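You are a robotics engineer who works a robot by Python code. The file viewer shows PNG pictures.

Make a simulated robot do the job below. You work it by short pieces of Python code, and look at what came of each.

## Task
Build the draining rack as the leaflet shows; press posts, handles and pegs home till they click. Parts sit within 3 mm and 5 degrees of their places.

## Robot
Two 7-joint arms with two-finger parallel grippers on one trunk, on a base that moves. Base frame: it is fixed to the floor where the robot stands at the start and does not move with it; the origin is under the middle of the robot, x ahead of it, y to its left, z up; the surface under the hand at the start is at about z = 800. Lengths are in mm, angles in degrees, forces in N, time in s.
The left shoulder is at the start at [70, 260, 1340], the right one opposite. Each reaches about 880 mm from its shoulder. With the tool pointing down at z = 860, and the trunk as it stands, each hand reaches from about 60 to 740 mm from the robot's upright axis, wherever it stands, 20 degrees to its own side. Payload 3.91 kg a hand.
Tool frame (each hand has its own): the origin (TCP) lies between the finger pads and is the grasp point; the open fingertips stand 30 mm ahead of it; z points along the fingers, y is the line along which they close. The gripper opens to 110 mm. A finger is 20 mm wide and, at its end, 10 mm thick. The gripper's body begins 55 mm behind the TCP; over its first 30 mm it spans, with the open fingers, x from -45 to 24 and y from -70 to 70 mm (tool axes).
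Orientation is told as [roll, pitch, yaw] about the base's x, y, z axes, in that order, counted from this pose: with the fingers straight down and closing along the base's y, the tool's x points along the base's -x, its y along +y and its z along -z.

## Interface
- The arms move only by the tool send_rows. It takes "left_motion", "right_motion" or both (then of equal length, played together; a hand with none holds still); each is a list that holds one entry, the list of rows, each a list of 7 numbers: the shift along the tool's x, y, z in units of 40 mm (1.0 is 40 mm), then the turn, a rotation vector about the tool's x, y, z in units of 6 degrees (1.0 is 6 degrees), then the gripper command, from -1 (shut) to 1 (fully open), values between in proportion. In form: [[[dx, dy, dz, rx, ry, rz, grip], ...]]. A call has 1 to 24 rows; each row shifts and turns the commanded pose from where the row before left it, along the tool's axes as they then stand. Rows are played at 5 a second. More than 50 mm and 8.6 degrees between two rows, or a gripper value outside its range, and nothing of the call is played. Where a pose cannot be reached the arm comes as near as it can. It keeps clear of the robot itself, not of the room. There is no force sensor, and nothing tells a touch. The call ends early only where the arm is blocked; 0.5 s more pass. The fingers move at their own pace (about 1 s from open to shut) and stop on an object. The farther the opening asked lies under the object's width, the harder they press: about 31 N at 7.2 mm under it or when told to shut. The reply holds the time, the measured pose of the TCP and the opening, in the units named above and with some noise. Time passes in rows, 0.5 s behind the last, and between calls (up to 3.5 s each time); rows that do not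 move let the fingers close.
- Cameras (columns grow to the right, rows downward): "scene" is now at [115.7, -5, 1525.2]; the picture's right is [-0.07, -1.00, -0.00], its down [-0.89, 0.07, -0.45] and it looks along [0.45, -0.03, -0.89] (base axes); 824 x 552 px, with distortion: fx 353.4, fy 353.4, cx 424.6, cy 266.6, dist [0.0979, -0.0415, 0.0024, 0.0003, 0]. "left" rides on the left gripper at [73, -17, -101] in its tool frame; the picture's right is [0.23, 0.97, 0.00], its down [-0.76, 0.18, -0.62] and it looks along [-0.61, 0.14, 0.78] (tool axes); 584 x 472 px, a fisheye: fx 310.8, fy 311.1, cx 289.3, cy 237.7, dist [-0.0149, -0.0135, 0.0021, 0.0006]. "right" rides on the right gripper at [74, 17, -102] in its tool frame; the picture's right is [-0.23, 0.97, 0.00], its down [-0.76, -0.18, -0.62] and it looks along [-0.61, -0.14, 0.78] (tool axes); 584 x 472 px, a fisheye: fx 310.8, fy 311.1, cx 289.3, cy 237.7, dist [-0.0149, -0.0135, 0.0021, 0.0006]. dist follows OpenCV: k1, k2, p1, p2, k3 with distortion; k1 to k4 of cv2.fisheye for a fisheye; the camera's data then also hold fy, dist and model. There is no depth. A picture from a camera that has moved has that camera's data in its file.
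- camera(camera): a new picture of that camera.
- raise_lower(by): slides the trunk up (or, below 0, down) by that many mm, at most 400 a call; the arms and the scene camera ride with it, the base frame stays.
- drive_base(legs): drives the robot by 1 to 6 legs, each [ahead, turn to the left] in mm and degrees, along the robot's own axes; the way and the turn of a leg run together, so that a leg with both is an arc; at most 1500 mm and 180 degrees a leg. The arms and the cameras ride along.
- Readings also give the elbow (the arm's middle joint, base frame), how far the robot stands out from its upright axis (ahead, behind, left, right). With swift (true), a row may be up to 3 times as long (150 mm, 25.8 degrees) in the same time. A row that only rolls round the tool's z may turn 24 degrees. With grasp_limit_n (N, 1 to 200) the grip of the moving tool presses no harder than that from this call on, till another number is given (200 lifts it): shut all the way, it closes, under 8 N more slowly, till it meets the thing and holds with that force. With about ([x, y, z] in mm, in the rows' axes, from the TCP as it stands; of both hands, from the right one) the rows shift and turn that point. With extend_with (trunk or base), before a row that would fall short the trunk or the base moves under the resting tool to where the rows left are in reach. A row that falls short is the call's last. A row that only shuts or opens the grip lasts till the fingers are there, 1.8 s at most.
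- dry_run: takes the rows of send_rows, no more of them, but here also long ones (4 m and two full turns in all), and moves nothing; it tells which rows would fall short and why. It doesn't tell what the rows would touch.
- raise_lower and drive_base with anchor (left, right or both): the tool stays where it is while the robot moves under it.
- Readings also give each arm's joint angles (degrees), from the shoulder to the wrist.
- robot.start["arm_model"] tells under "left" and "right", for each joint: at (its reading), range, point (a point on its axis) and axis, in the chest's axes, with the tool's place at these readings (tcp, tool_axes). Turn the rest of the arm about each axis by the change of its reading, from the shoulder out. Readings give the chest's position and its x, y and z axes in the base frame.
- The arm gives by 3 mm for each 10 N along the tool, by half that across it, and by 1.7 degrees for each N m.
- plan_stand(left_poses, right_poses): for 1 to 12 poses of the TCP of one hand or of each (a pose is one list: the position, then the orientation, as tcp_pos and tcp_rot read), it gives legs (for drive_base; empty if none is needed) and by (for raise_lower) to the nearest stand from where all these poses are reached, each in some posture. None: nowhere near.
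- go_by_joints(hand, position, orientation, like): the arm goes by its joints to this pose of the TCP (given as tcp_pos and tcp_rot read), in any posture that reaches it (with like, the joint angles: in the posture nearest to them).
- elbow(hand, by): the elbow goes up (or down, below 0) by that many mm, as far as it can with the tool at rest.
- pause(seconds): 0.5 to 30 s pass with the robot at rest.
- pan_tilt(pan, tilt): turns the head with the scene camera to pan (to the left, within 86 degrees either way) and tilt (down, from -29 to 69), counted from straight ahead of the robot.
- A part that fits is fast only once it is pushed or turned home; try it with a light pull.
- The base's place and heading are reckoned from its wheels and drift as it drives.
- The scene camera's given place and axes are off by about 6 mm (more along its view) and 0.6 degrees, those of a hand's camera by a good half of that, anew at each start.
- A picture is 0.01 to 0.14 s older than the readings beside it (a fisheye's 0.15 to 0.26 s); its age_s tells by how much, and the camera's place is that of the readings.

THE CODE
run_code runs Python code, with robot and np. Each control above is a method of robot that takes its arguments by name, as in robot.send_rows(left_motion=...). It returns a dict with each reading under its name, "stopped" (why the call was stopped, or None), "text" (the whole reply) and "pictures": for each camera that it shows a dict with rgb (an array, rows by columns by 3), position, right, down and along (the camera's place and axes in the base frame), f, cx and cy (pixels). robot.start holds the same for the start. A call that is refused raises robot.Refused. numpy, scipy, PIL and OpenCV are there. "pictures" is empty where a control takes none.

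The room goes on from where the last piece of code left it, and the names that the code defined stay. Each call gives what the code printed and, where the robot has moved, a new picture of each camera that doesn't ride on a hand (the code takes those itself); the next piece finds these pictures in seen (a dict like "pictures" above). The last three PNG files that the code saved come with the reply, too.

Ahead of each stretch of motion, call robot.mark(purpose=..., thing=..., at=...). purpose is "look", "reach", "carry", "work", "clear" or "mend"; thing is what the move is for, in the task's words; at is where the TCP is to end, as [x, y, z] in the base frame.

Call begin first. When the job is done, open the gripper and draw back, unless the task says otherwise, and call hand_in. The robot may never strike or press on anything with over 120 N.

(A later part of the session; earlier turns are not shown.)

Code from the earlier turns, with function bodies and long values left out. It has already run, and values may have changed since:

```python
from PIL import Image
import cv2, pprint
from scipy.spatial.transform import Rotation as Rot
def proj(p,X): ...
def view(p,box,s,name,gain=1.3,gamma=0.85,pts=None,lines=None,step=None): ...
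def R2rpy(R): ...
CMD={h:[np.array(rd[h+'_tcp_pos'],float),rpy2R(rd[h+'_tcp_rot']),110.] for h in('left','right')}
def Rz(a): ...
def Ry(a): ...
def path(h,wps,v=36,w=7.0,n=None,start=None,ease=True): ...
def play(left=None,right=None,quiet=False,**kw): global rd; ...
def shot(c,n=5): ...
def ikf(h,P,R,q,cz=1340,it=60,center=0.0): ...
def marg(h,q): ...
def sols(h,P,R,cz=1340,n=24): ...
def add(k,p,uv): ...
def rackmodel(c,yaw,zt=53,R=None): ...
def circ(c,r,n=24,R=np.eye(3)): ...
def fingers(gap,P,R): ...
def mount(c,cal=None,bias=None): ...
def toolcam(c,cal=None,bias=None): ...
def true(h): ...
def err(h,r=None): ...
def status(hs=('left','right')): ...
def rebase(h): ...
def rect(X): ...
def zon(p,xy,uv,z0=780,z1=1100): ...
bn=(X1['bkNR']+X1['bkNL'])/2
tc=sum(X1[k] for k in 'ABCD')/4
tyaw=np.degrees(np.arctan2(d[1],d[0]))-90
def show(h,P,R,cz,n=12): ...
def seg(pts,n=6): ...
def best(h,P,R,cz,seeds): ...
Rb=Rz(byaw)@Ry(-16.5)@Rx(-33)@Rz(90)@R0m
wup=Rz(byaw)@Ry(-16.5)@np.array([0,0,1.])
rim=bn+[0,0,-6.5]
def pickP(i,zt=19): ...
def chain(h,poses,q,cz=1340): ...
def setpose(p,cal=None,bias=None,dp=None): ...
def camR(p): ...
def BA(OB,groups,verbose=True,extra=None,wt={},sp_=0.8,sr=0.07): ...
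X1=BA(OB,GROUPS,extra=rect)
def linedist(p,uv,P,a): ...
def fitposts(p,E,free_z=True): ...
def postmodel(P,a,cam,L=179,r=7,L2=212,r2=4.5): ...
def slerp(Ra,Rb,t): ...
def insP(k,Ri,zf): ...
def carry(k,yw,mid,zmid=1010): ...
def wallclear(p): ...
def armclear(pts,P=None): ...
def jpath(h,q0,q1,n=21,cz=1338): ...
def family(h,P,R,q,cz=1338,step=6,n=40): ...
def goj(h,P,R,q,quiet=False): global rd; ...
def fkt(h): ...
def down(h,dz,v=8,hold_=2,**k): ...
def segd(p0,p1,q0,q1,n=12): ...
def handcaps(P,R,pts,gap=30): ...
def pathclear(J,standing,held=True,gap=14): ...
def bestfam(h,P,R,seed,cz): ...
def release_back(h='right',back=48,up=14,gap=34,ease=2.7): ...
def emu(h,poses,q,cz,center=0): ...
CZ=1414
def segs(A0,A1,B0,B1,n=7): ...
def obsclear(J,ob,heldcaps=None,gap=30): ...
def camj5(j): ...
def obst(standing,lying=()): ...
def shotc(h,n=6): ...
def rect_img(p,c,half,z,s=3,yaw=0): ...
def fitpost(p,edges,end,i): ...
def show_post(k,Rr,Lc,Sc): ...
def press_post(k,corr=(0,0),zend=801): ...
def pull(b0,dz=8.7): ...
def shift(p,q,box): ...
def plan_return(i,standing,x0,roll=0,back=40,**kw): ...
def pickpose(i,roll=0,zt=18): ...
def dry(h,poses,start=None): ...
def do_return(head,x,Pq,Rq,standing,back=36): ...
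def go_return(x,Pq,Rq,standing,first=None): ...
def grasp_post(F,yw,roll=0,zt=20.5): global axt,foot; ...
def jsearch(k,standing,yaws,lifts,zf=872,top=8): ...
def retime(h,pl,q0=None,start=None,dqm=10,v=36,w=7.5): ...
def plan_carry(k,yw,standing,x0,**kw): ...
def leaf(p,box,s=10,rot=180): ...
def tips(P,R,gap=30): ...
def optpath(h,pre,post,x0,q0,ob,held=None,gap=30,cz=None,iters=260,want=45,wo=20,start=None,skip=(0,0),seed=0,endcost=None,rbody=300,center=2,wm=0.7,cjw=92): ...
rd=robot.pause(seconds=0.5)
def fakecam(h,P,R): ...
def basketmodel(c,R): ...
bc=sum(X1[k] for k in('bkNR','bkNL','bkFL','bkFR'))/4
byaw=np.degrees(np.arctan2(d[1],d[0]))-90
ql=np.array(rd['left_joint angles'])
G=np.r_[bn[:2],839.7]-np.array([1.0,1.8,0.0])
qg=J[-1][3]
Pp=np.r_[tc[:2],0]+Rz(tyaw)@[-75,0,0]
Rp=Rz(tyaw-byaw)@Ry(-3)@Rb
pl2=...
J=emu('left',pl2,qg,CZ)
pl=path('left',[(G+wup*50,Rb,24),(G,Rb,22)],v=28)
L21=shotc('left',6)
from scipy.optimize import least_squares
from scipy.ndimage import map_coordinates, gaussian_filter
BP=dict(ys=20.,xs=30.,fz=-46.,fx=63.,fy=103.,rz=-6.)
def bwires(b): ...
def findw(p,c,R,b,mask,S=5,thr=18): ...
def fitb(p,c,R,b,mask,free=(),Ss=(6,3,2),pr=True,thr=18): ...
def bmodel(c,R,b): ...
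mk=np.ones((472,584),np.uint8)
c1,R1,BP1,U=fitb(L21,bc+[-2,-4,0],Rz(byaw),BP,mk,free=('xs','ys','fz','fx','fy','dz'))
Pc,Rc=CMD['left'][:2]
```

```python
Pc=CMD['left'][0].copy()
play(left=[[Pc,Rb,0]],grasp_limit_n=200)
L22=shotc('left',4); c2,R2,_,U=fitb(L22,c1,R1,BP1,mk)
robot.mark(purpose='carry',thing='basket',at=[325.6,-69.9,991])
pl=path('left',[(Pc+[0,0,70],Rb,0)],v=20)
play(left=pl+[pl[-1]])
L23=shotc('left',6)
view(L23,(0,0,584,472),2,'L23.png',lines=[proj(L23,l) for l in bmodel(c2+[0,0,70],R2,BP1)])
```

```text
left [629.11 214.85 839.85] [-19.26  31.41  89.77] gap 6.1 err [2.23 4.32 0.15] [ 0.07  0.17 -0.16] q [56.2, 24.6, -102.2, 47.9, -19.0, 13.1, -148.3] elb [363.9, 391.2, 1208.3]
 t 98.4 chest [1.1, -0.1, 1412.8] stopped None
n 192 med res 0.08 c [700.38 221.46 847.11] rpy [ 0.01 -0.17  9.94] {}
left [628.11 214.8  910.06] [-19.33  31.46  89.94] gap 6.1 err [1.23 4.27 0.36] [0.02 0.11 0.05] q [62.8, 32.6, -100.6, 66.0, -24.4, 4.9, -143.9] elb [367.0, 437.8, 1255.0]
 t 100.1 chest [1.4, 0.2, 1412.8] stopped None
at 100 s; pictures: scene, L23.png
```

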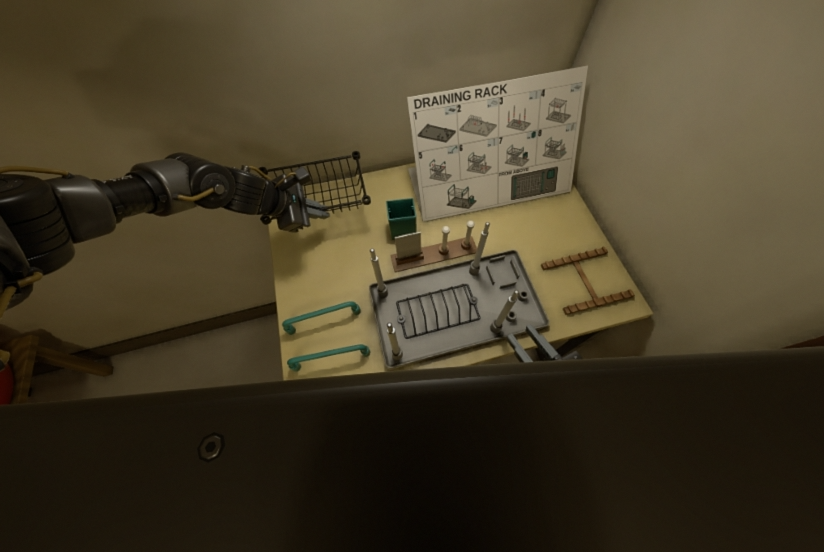

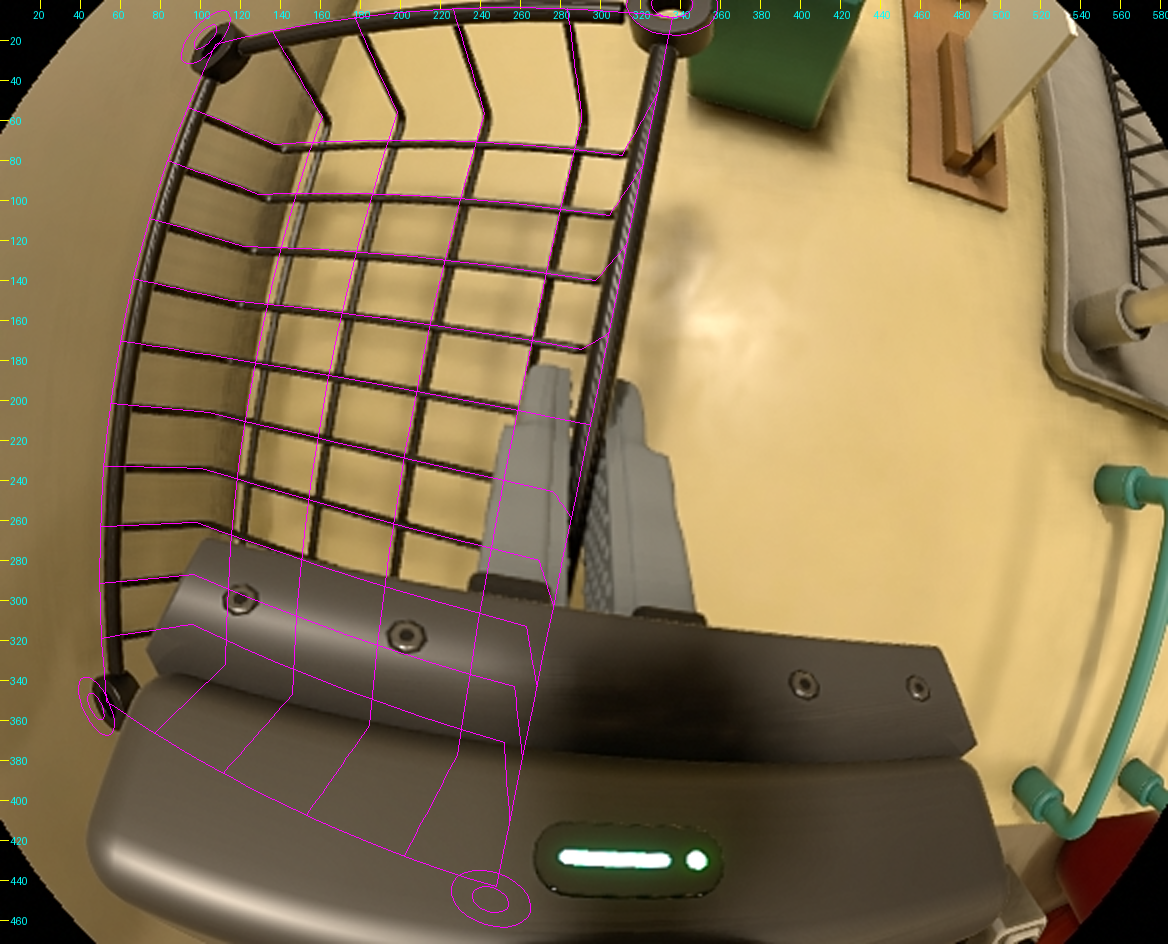

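```python
Pc=CMD['left'][0].copy()
c3,R3,_,U=fitb(L23,Pc+Ry(2)@(c2+[0,0,70]-Pc),Ry(2)@R2,BP1,mk)
HB=(Rb.T@(c3-Pc),Rb.T@R3)  # basket in the tool
def btool(c,R,H=None):
    H=H or HB; Rt=R@H[1].T; return c-Rt@H[0],Rt
tcx=np.mean([X1[k][:2] for k in 'ABCD'],0); print(tcx)
Pp,Rp=btool(np.r_[tcx,997.3],Rz(tyaw)); print(Pp,R2rpy(Rp))
off=np.array([1.2,4.0,0])
ql=np.array(rd['left_joint angles'])
Ph=Pp+[0,0,85]
pl=path('left',[(Pc+[-25,-8,90],slerp(Rb,Rp,.4),0),(Pc+[-120,-75,168],Rp,0),(Ph+[55,52,0],Rp,0),(Ph,Rp,0)],v=34)
J=emu('left',pl,ql,CZ)
ob=obst('ABCD')+[(np.array([632,18,800.]),np.array([632,18,860.]),45)]
held=[]
for y in(-103,-50,0,50,103): held.append((HB[0]+HB[1]@[-63,y,-46],HB[0]+HB[1]@[63,y,-46],4))
for x in(-63,-20,20,63): held.append((HB[0]+HB[1]@[x,-103,-46],HB[0]+HB[1]@[x,103,-46],4))
for s in(-1,1): held+=[(HB[0]+HB[1]@[75*s,-115,-6],HB[0]+HB[1]@[75*s,115,-6],11),(HB[0]+HB[1]@[-75,115*s,-6],HB[0]+HB[1]@[75,115*s,-6],11)]
oc=obsclear(J,ob,held,6)
for j,o in zip(J,oc): print(j[0].round(1),j[3].round(0),round(j[4],1),round(marg('left',j[3])),j[2][3].round(0),round(o))
J2=emu('left',path('left',[(Pp,Rp,0)],start=[Ph,Rp,0],v=10),J[-1][3],CZ)
print(obsclear(J2,ob,None,20).round(0),[j[3].round(0) for j in J2[::3]])
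dry('left',pl)
```

```text
n 215 med res 0.1 c [700.58 221.87 914.4 ] rpy [-0.12  1.84 10.25] {}
[398.61 -54.38]
[325.31 -67.   990.22] [-21.53  31.01  89.78]
[625.4 210.4 922.3] [  64.   34. -100.   69.  -25.    3. -143.] 0.0 29 [ 365.  444. 1262.] 45
[620.8 209.2 947.1] [  66.   36. -100.   75.  -27.    1. -141.] 0.0 31 [ 363.  458. 1277.] 54
[611.7 206.1 977.2] [  68.   39.  -99.   82.  -30.   -3. -138.] 0.0 34 [ 360.  473. 1293.] 68
[ 598.7  201.2 1005.5] [  70.   41.  -98.   89.  -32.   -6. -135.] 0.0 37 [ 355.  487. 1308.] 85
[ 581.   191.2 1029.7] [  72.   43.  -97.   96.  -34.  -10. -131.] 0.0 41 [ 352.  496. 1319.] 100
[ 560.9  177.8 1050. ] [  74.   44.  -97.  103.  -36.  -15. -127.] 0.0 41 [ 350.  501. 1328.] 94
[ 539.1  161.8 1066.3] [  75.   44.  -96.  109.  -39.  -19. -122.] 0.0 35 [ 352.  501. 1333.] 90
[ 515.9  143.2 1076.6] [  75.   43.  -96.  115.  -41.  -24. -117.] 0.0 29 [ 357.  496. 1335.] 73
[ 492.6  121.9 1077.6] [  75.   41.  -97.  119.  -42.  -29. -113.] 0.0 25 [ 365.  485. 1331.] 45
[ 471.6   98.3 1077.2] [  75.   38.  -98.  122.  -44.  -34. -108.] 0.0 22 [ 376.  466. 1326.] 23
[ 451.9   73.6 1076.7] [  75.   33.  -98.  125.  -46.  -39. -102.] 0.0 19 [ 390.  442. 1322.] 13
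[ 432.7   48.5 1076.1] [  75.   28. -100.  126.  -49.  -43.  -95.] 0.0 18 [ 404.  413. 1319.] 14
[ 413.4   23.5 1075.6] [  75.   23. -101.  128.  -53.  -47.  -88.] 0.0 16 [ 418.  377. 1317.] 10
[ 393.2   -0.9 1075.3] [  76.   16. -103.  128.  -57.  -50.  -78.] 0.0 16 [ 429.  337. 1319.] 12
[ 371.6  -23.9 1075.2] [  78.    9. -105.  129.  -63.  -53.  -67.] 0.0 15 [ 438.  290. 1325.] 12
[ 348.8  -45.8 1075.2] [  79.    1. -107.  129.  -69.  -55.  -55.] 0.0 15 [ 440.  237. 1333.] 9
[ 333.2  -60.  1075.2] [  80.   -5. -109.  129.  -73.  -56.  -46.] 0.0 11 [ 437.  200. 1340.] 9
[ 325.3  -67.  1075.2] [  81.   -8. -110.  129.  -75.  -56.  -41.] 0.0 9 [ 434.  182. 1344.] 14
[85. 78. 70. 62. 54. 46. 39. 32. 26. 23. 21.] [array([  80.,   -7., -110.,  129.,  -74.,  -56.,  -43.]), array([  75.,   -4., -111.,  125.,  -69.,  -59.,  -53.]), array([  70.,   -0., -112.,  122.,  -59.,  -62.,  -68.]), array([  66.,    2., -114.,  119.,  -46.,  -63.,  -82.])]
every row is in reach
at 100 s; pictures: scene
```

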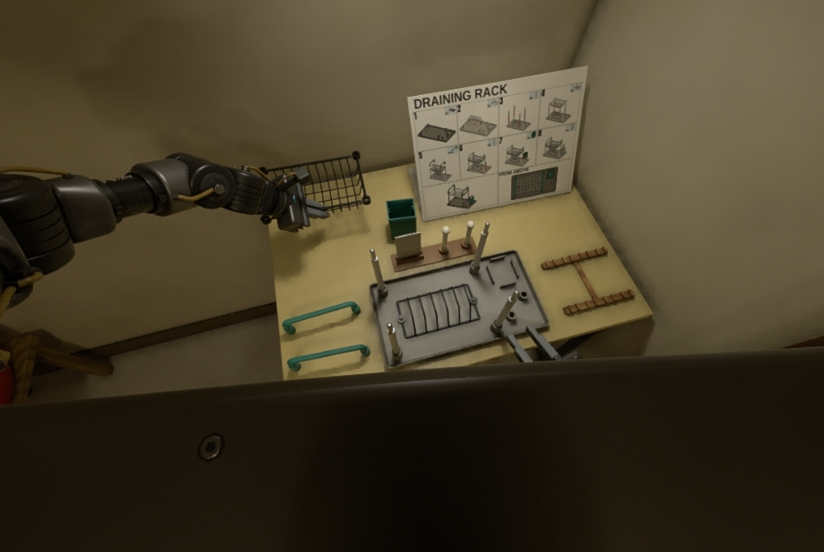

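```python
Pq=Pp-np.array([0.8,2.5,0])
pl=path('left',[(Pc+[-25,-8,92],slerp(Rb,Rp,.4),0),(Pc+[-120,-75,174],Rp,0),(Pq+[70,68,94],Rp,0),(Pq+[12,11,88],Rp,0),(Pq+[0,0,58],Rp,0)],v=32)
pl=retime('left',pl,dqm=10)
J=emu('left',pl,ql,CZ); oc=obsclear(J,ob,held,6)
print(len(pl),oc.round(0),min(marg('left',j[3]) for j in J),max(j[4] for j in J)); print(np.array([p[0] for p in pl[-7:]]).round(0))
play(left=pl+[pl[-1]])
print('fk-cmd',fkt('left')-CMD['left'][0])
L24=shotc('left',8); S24=shot('scene',8); R24=shotc('right',8)
Pc,Rc=CMD['left'][:2]
cb,Rk=Pc+Rc@HB[0],Rc@HB[1]
PM=lambda p:sum([postmodel(np.r_[X1[k][:2],806.3],np.array([0,0,1.]),p) for k in 'ABCD'],[])
view(L24,(0,0,584,472),2,'a.png',lines=PM(L24))
view(R24,(0,0,584,472),2,'b.png',lines=PM(R24))
view(S24,(330,150,570,390),5,'c.png',gain=1.6)
```

```text
20 [ 45.  54.  66.  83. 100.  96.  90.  87.  62.  39.  25.  19.  21.  16.  22.  20.  14.  10.   5.   4.] 11.783712986581278 0.019518191205332585
[[ 409.   16. 1084.]
 [ 390.   -7. 1084.]
 [ 370.  -26. 1083.]
 [ 352.  -44. 1081.]
 [ 333.  -61. 1076.]
 [ 327.  -68. 1058.]
 [ 325.  -69. 1048.]]
left [ 327.49  -67.1  1048.13] [-21.72  30.82  89.59] gap 6.1 err [ 2.98  2.4  -0.1 ] [ 0.2  -0.16 -0.09] q [77.9, -6.0, -114.7, 125.3, -64.3, -59.1, -52.1] elb [431.8, 191.7, 1326.6]
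 t 104.9 chest [-0.3, -1.1, 1416.9] stopped None
fk-cmd [-0.25  1.46 -0.93]
at 105 s; pictures: scene, a.png, b.png, c.png
```

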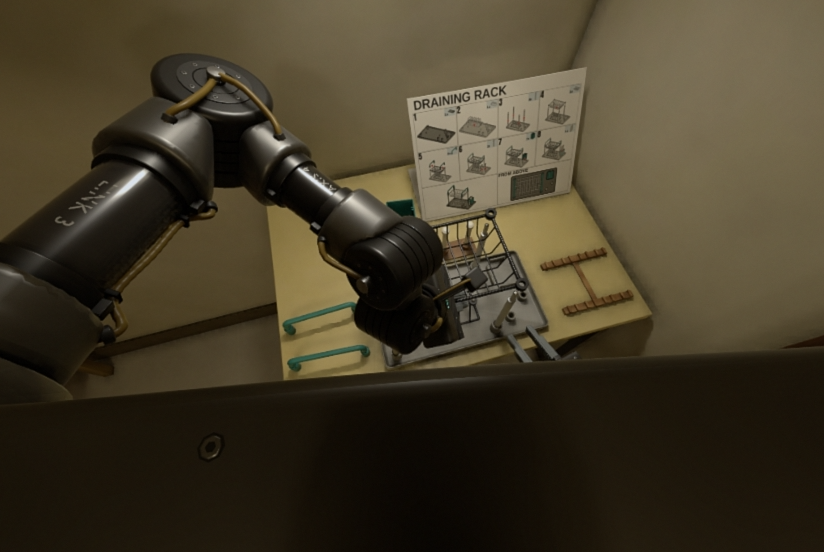

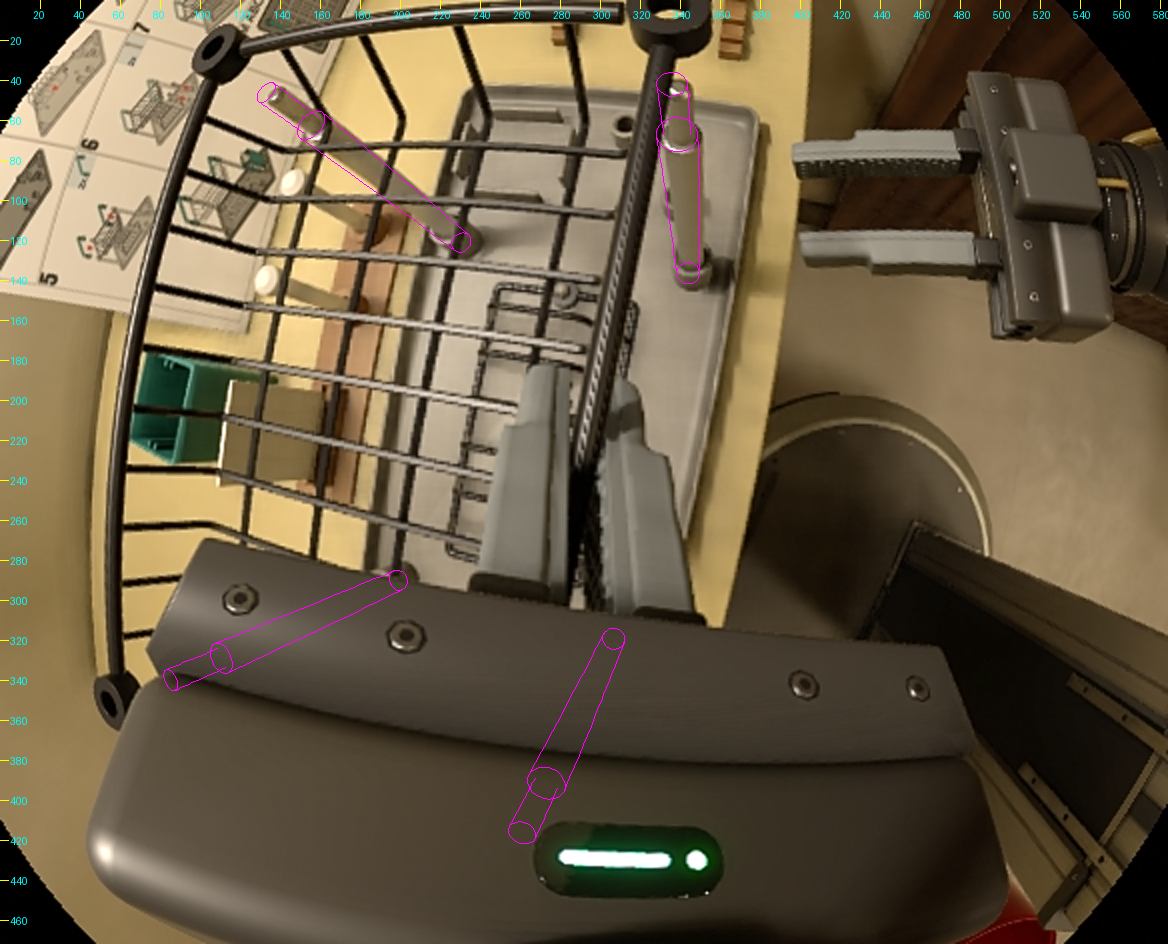

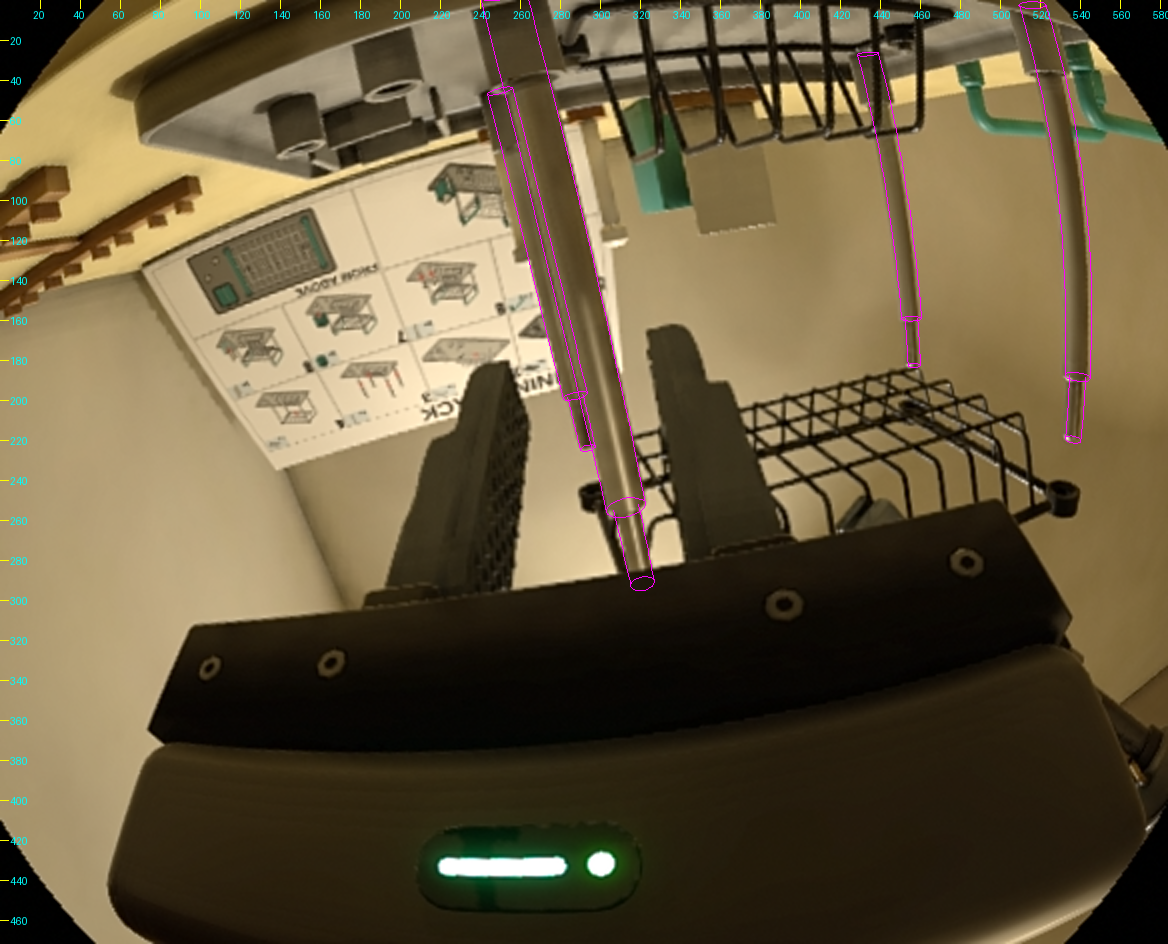

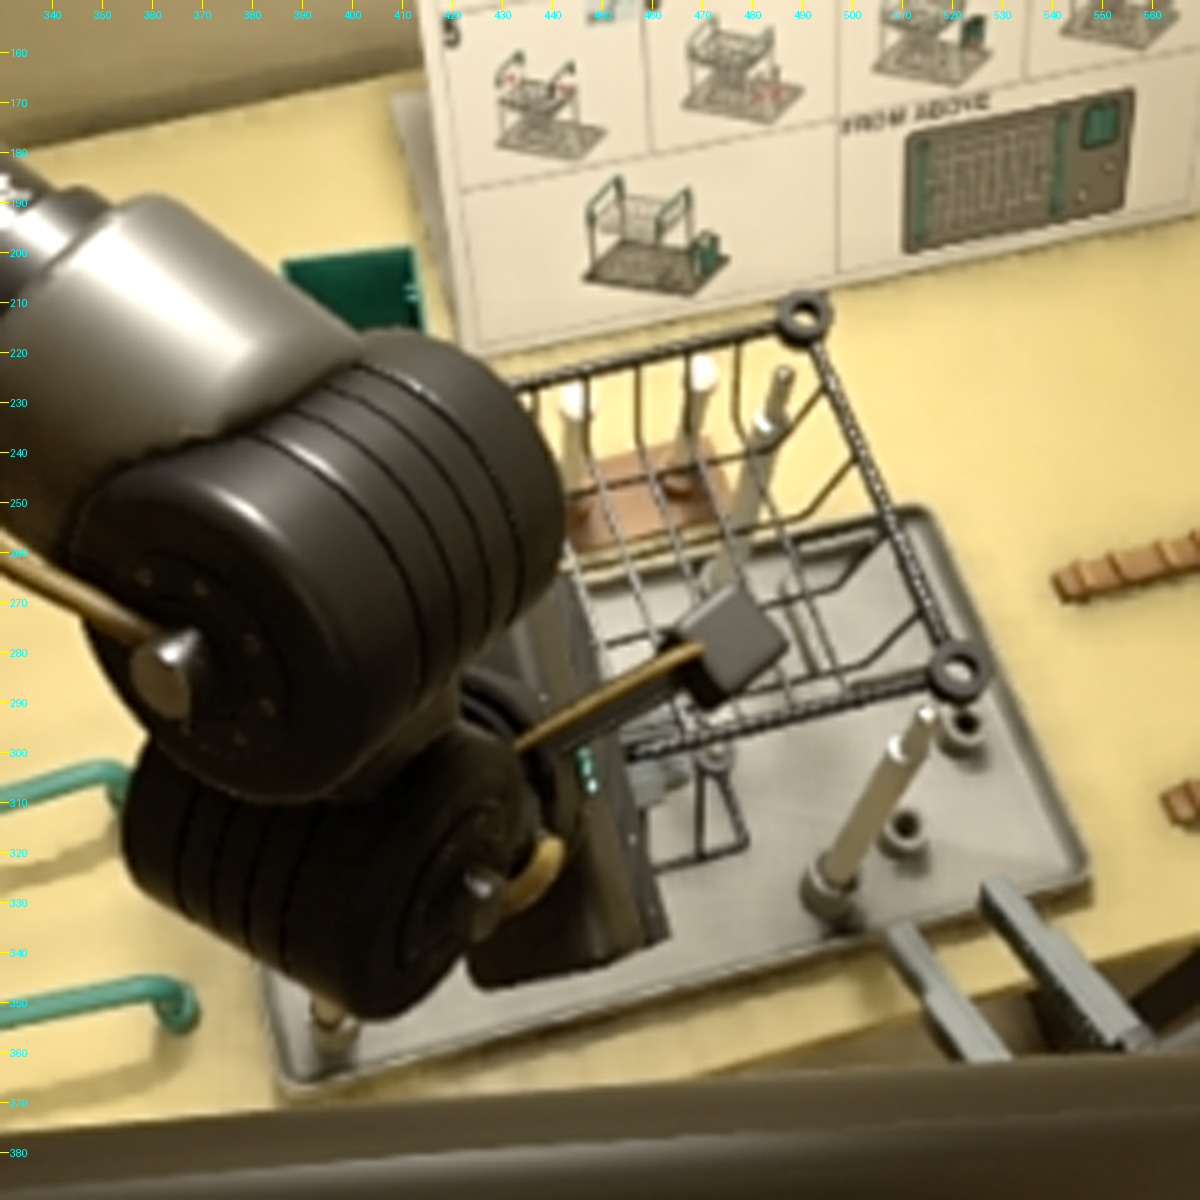

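```python
c4,R4,_,U=fitb(L24,cb,Rk,BP1,mk)
def rings(c,R,p,zs=(0,-12),rs=(5,11)):
    return [proj(p,circ((x,y,z),r)@R.T+c) for x in(-75,75) for y in(-115,115) for z in zs for r in rs]
ims=[view(L24,(90,15,190,95),8,None,lines=PM(L24)+rings(c4,R4,L24,(0,))),view(L24,(295,0,395,90),8,None,lines=PM(L24)+rings(c4,R4,L24,(0,)))]
def hcat(ims,name):
    W=sum(i.width for i in ims); H=max(i.height for i in ims); o=Image.new('RGB',(W,H)); x=0
    for i in ims: o.paste(i,(x,0)); x+=i.width
    o.save(name)
hcat(ims,'a.png')
ims=[view(R24,b,9,None,gain=1.8,lines=PM(R24)+rings(c4,R4,R24,(0,-12),(11,))) for b in((270,185,330,275),(430,145,485,225),(505,175,560,270))]
hcat(ims,'b.png')
ims=[view(S24,b,16,None,gain=1.5,lines=PM(S24)+rings(c4,R4,S24,(0,))) for b in((465,200,510,255),(495,270,540,325))]
hcat(ims,'c.png')
```

```text
n 174 med res 0.13 c [ 397.73  -57.04 1054.94] rpy [ 0.14  0.09 11.39] {}
at 105 s; pictures: a.png, b.png, c.png
```

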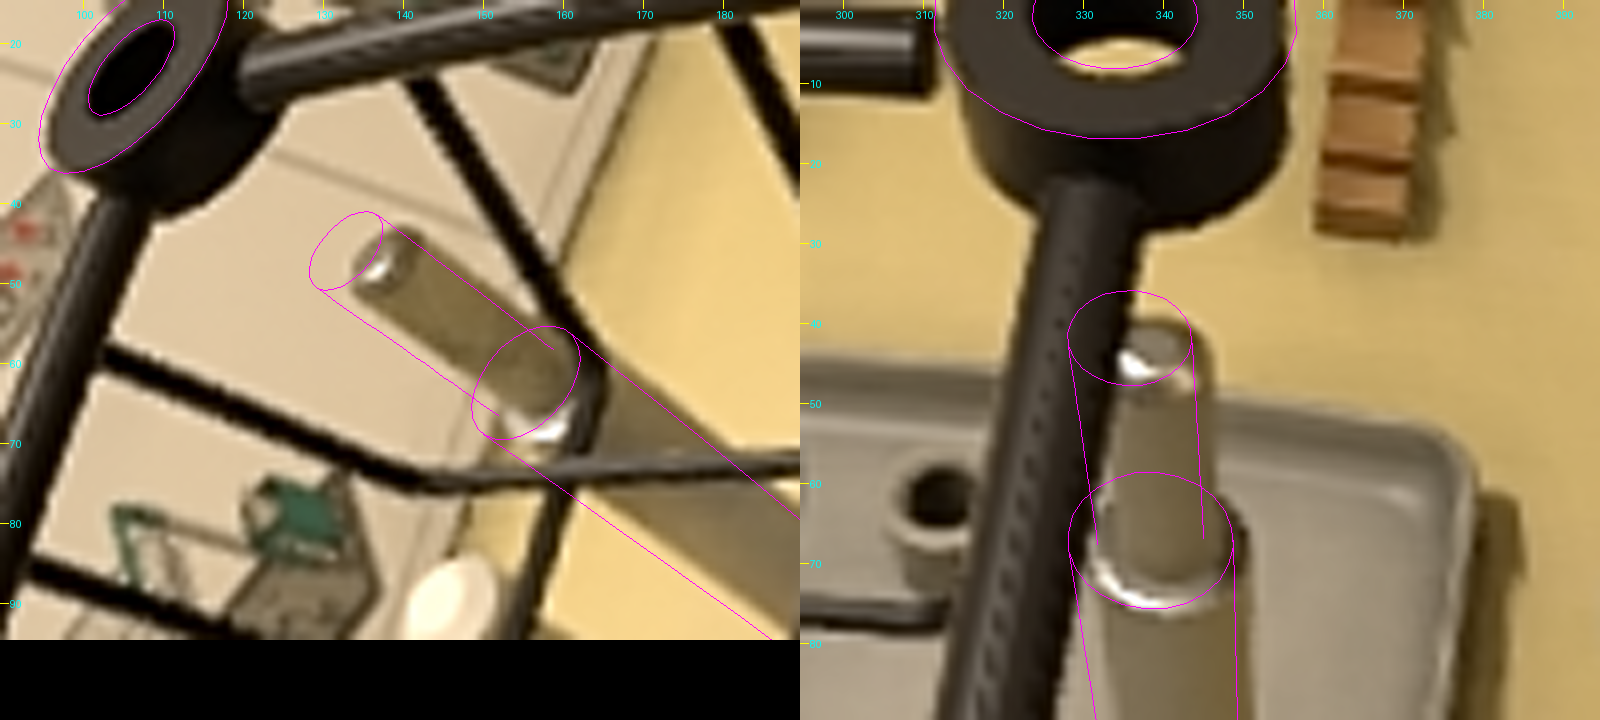

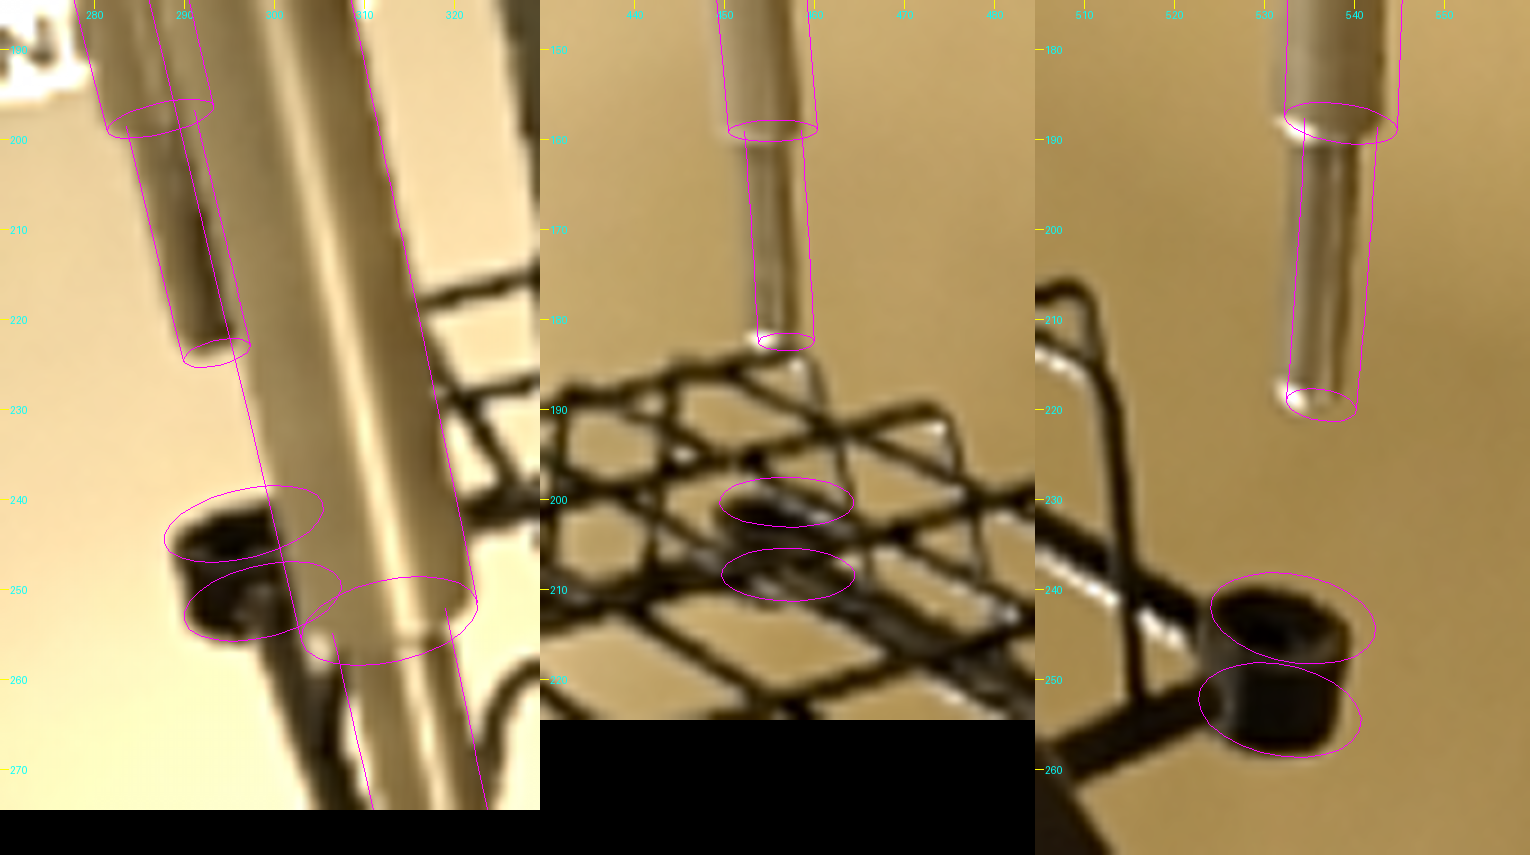

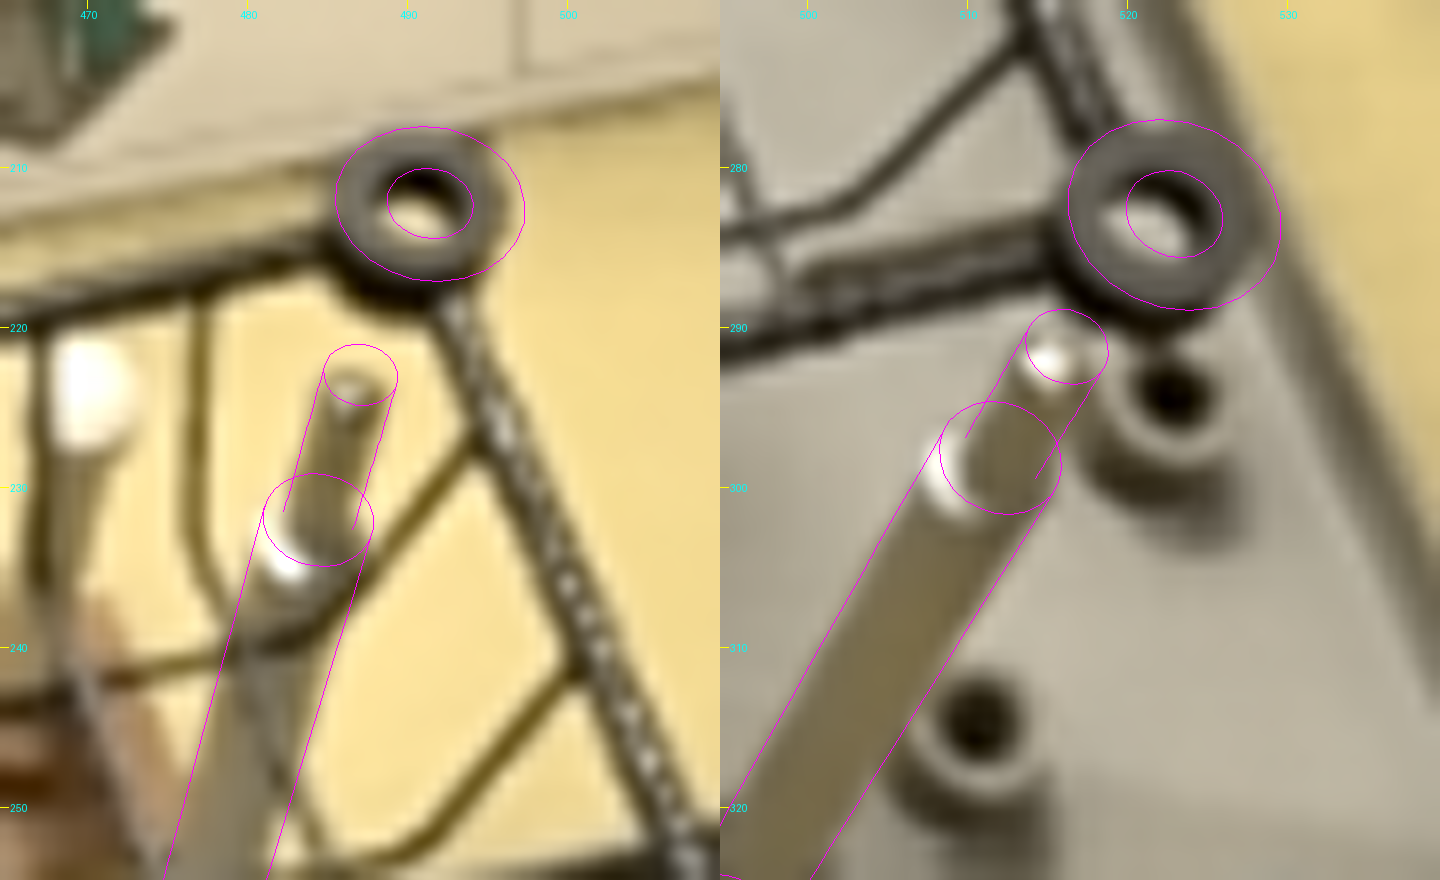

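```python
def cylpts(cam,P,a,S,r,sg):
    X=P+np.outer(S,a); v=X-cam['position']; v=v-np.outer(v@a,a); d=np.linalg.norm(v,axis=1,keepdims=True); v/=d; n=np.cross(v,a)
    return X+sg*r*n*np.sqrt(1-(r/d)**2)-v*r*r/d
def edgefind(p,uv,t,S=2.5,thr=4,ch=None):
    t=t/np.linalg.norm(t); n=np.array([-t[1],t[0]]); s=np.arange(-S-1.5,S+1.51,0.25); H,W=p['rgb'].shape[:2]
    if not(3<uv[0]<W-4 and 3<uv[1]<H-4): return None
    pr=np.array([np.mean([map_coordinates(p['rgb'][:,:,c],(uv+k*t+s[:,None]*n)[:,::-1].T,order=1,mode='nearest') for k in(-1,0,1)],0) for c in range(3)])
    g=np.linalg.norm(np.gradient(gaussian_filter(pr,(0,1.5)),axis=1),axis=0)*4/1.73; m=np.where(np.abs(s)<=S)[0]; k=m[g[m].argmax()]
    if g[k]<thr or k in(m[0],m[-1]): return None
    a=k+np.arange(-3,4); w=g[a]**3; return uv+n*(s[a]*w).sum()/w.sum(),n
def camd(p,x):
    q=dict(p); dR=Rot.from_rotvec(np.radians(x[3:6])).as_matrix(); q['position']=p['position']+x[:3]
    for k in('right','down','along'): q[k]=dR@np.array(p[k])
    return q
ims=[view(L24,(120,30,175,85),14,None,gain=1.5),view(L24,(318,30,363,85),14,None,gain=1.5)]
hcat(ims,'a.png')
ims=[view(L24,(205,100,255,145),14,None,gain=1.5),view(L24,(322,110,367,155),14,None,gain=1.5)]
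hcat(ims,'b.png')
```

```text
at 105 s; pictures: a.png, b.png
```

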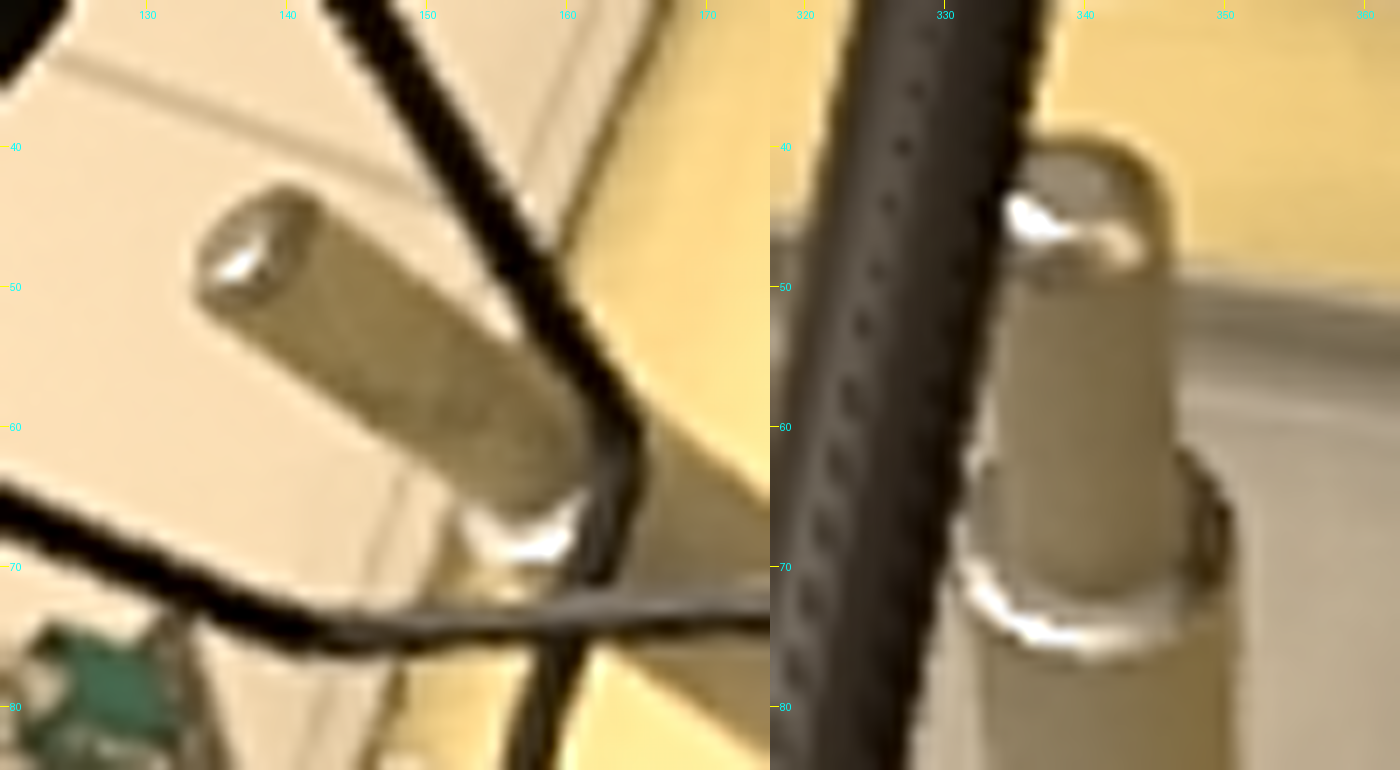

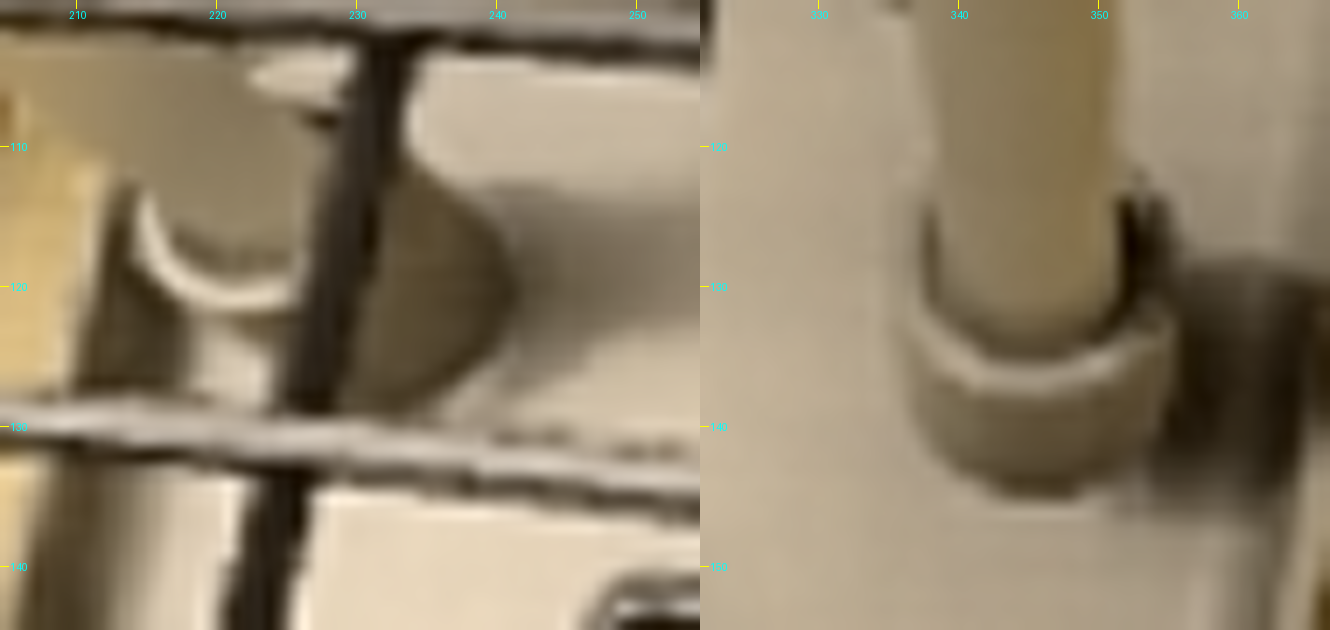

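```python
mR=np.zeros((472,584),np.uint8); cv2.fillPoly(mR,[np.array([(372,175),(560,175),(560,262),(505,255),(498,246),(452,250),(430,243),(410,262),(390,262),(375,215)])],1)
mS=np.zeros((552,824),np.uint8); cv2.fillPoly(mS,[np.array([(434,220),(500,200),(535,290),(458,304),(455,295),(490,282),(490,268),(470,262),(445,262),(444,240)])],1)
def joint(cams,masks,pts,c0,R0,extra=None,Ss=(3,2),sig=None):
    K=list('ABCD'); n=len(cams); x=np.zeros(6+6*n+8+2); sig=sig or {'left':(2,.3),'right':(1.5,.3),'scene':(1.5,.15)}
    def un(x):
        c=c0+x[:3]; R=Rot.from_rotvec(np.radians(x[3:6])).as_matrix()@R0; C=[camd(p,x[6+6*i:12+6*i]) for i,p in enumerate(cams)]
        d=x[6+6*n:14+6*n].reshape(4,2); T={}
        for i,k in enumerate(K):
            b=np.array(X1[k][:2]); T['k'+k]=np.r_[b,836]; T['s'+k]=np.r_[b+d[i]*.85,985.3+x[-2]]; T['t'+k]=np.r_[b+d[i],1017+x[-1]]
            s=dict(A=(-75,115),B=(-75,-115),C=(75,-115),D=(75,115))[k]
            for nm,z in(('r',0),('m',-6),('b',-12)): T[nm+k]=c+R@np.r_[s,z]
        return c,R,C,T,d
    for S in Ss:
        c,R,C,T,d=un(x); Wd=[findw(p,c,R,BP1,m,S) if m is not None else None for p,m in zip(C,masks)]; BW=bwires(BP1)[0]
        def res(x):
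            c,R,C,T,d=un(x); r=[]
            for i,p in enumerate(C):
                if Wd[i] is not None and len(Wd[i][0]): I,U,N=Wd[i]; r.append(((proj(p,BW[I]@R.T+c)-U)*N).sum(1)/0.6)
                for k,uv in pts[i].items(): r.append((proj(p,T[k])[0]-uv)/0.4)
                sp,sr=sig[p['cam']]; r+=[x[6+6*i:9+6*i]/sp,x[9+6*i:12+6*i]/sr]
            r+=[d.ravel()/0.7,x[-2:]/2]; return np.concatenate(r)
        s=least_squares(res,x,loss='soft_l1'); x=s.x
    c,R,C,T,d=un(x); print('wires',[0 if w is None else len(w[0]) for w in Wd],'c',c.round(2),'rpy',Rot.from_matrix(R).as_euler('xyz',degrees=True).round(2),'zs,zt',(985.3+x[-2]).round(1),(1017+x[-1]).round(1)); print('cams',x[6:6+6*n].reshape(-1,6).round(2).tolist(),'posts',d.round(2).tolist())
    for k in K: print(k,'ring bottom - tip',(T['b'+k]-T['t'+k]).round(2))
    for i,p in enumerate(C): print({k:(proj(p,T[k])[0]-uv).round(1).tolist() for k,uv in pts[i].items()})
    return c,R,C,T
pts24=[dict(tB=(338.7,42.6),sB=(340.7,67.3),kB=(345.2,128.6),tC=(136.6,46.9),sC=(157.3,62.6),kC=(222.8,113.5)),
 dict(bA=(531.6,243.6),rA=(530.7,253.6),tA=(535.0,219.3),sA=(537.2,188.3),mD=(456.2,204.5),tD=(455.3,182.5),sD=(454.0,159.2),tC=(292.6,222.7)),
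 dict(rC=(490.4,212.3),rB=(521.3,283.0),tC=(486.1,223.8),tB=(515.2,291.8),sC=(483.7,232.9),sB=(511.2,298.9))]
c5,R5,C5,T5=joint([L24,R24,S24],[mk,mR,mS],pts24,c4,R4)
```

```text
wires [181, 206, 132] c [ 398.    -55.91 1055.06] rpy [ 0.08 -0.3  11.2 ] zs,zt 983.7 1016.0
cams [[-0.68, 1.04, -0.33, 0.1, -0.38, -0.14], [0.78, -0.87, -0.2, -0.37, -0.05, 0.34], [0.76, -0.66, 0.31, -0.06, 0.07, 0.03]] posts [[0.23, -0.28], [-0.97, 0.1], [-0.39, 0.25], [0.19, -0.15]]
A ring bottom - tip [-0.64 -1.45 26.83]
B ring bottom - tip [ 0.4  -1.37 26.52]
C ring bottom - tip [-0.28 -1.5  27.29]
D ring bottom - tip [-0.73 -1.65 27.6 ]
{'tB': [-0.3, 0.1], 'sB': [0.0, -0.2], 'kB': [-0.2, -0.2], 'tC': [-0.7, 0.0], 'sC': [0.4, 0.3], 'kC': [0.5, 0.2]}
{'bA': [0.5, 0.0], 'rA': [-0.0, 0.2], 'tA': [0.0, -0.2], 'sA': [0.1, 0.1], 'mD': [-0.5, 1.3], 'tD': [0.1, -0.1], 'sD': [0.0, 0.2], 'tC': [-0.4, 0.2]}
{'rC': [0.1, -0.1], 'rB': [0.2, 0.3], 'tC': [0.1, 0.1], 'tB': [0.1, 0.6], 'sC': [-0.0, -0.2], 'sB': [0.0, 0.1]}
at 105 s; pictures: none, as the robot has not moved
```

```python
down('left',[0.3,1.5,-24],v=10,hold_=1)
L25=shotc('left',8); S25=shot('scene',8); R25=shotc('right',8)
dd=np.array([0.3,1.5,-24])
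def TM(p,T):
    o=[]
    for k in 'ABCD': o+=[proj(p,circ(T['t'+k],3)),proj(p,circ(T['s'+k],7))]
    return o
def like(p,p0,c0):
    "apply to p the correction that turned p0 into c0"
    q=dict(p); dR=camR(c0)@camR(p0).T; q['position']=p['position']+c0['position']-p0['position']
    for k in('right','down','along'): q[k]=dR@np.array(p[k])
    return q
l,r,s=like(L25,L24,C5[0]),like(R25,R24,C5[1]),like(S25,S24,C5[2])
hcat([view(l,b,10,None,gain=1.5,lines=TM(l,T5)+rings(c5+dd,R5,l,(0,),(5,))) for b in((90,5,160,75),(305,0,365,75))],'a.png')
hcat([view(r,b,12,None,gain=1.8,lines=TM(r,T5)+rings(c5+dd,R5,r,(0,-12),(10,))) for b in((275,190,315,250),(435,150,480,210),(512,180,557,245))],'b.png')
hcat([view(s,b,18,None,gain=1.5,lines=TM(s,T5)+rings(c5+dd,R5,s,(0,),(5,))) for b in((470,208,505,243),(498,275,533,310))],'c.png')
```

```text
left [ 328.42  -64.46 1024.73] [-21.73  30.84  89.57] gap 6.1 err [3.61 3.53 0.5 ] [ 0.17 -0.17 -0.11] q [73.7, -2.8, -115.9, 122.4, -56.4, -61.3, -63.8] elb [427.8, 213.7, 1297.9]
 t 106.1 chest [-0.2, -0.9, 1416.9] stopped None
   reading-cmd [ 1.59 -0.   -0.12] fk-cmd [ 0.17  1.64 -0.92]
at 106 s; pictures: scene, a.png, b.png, c.png
```

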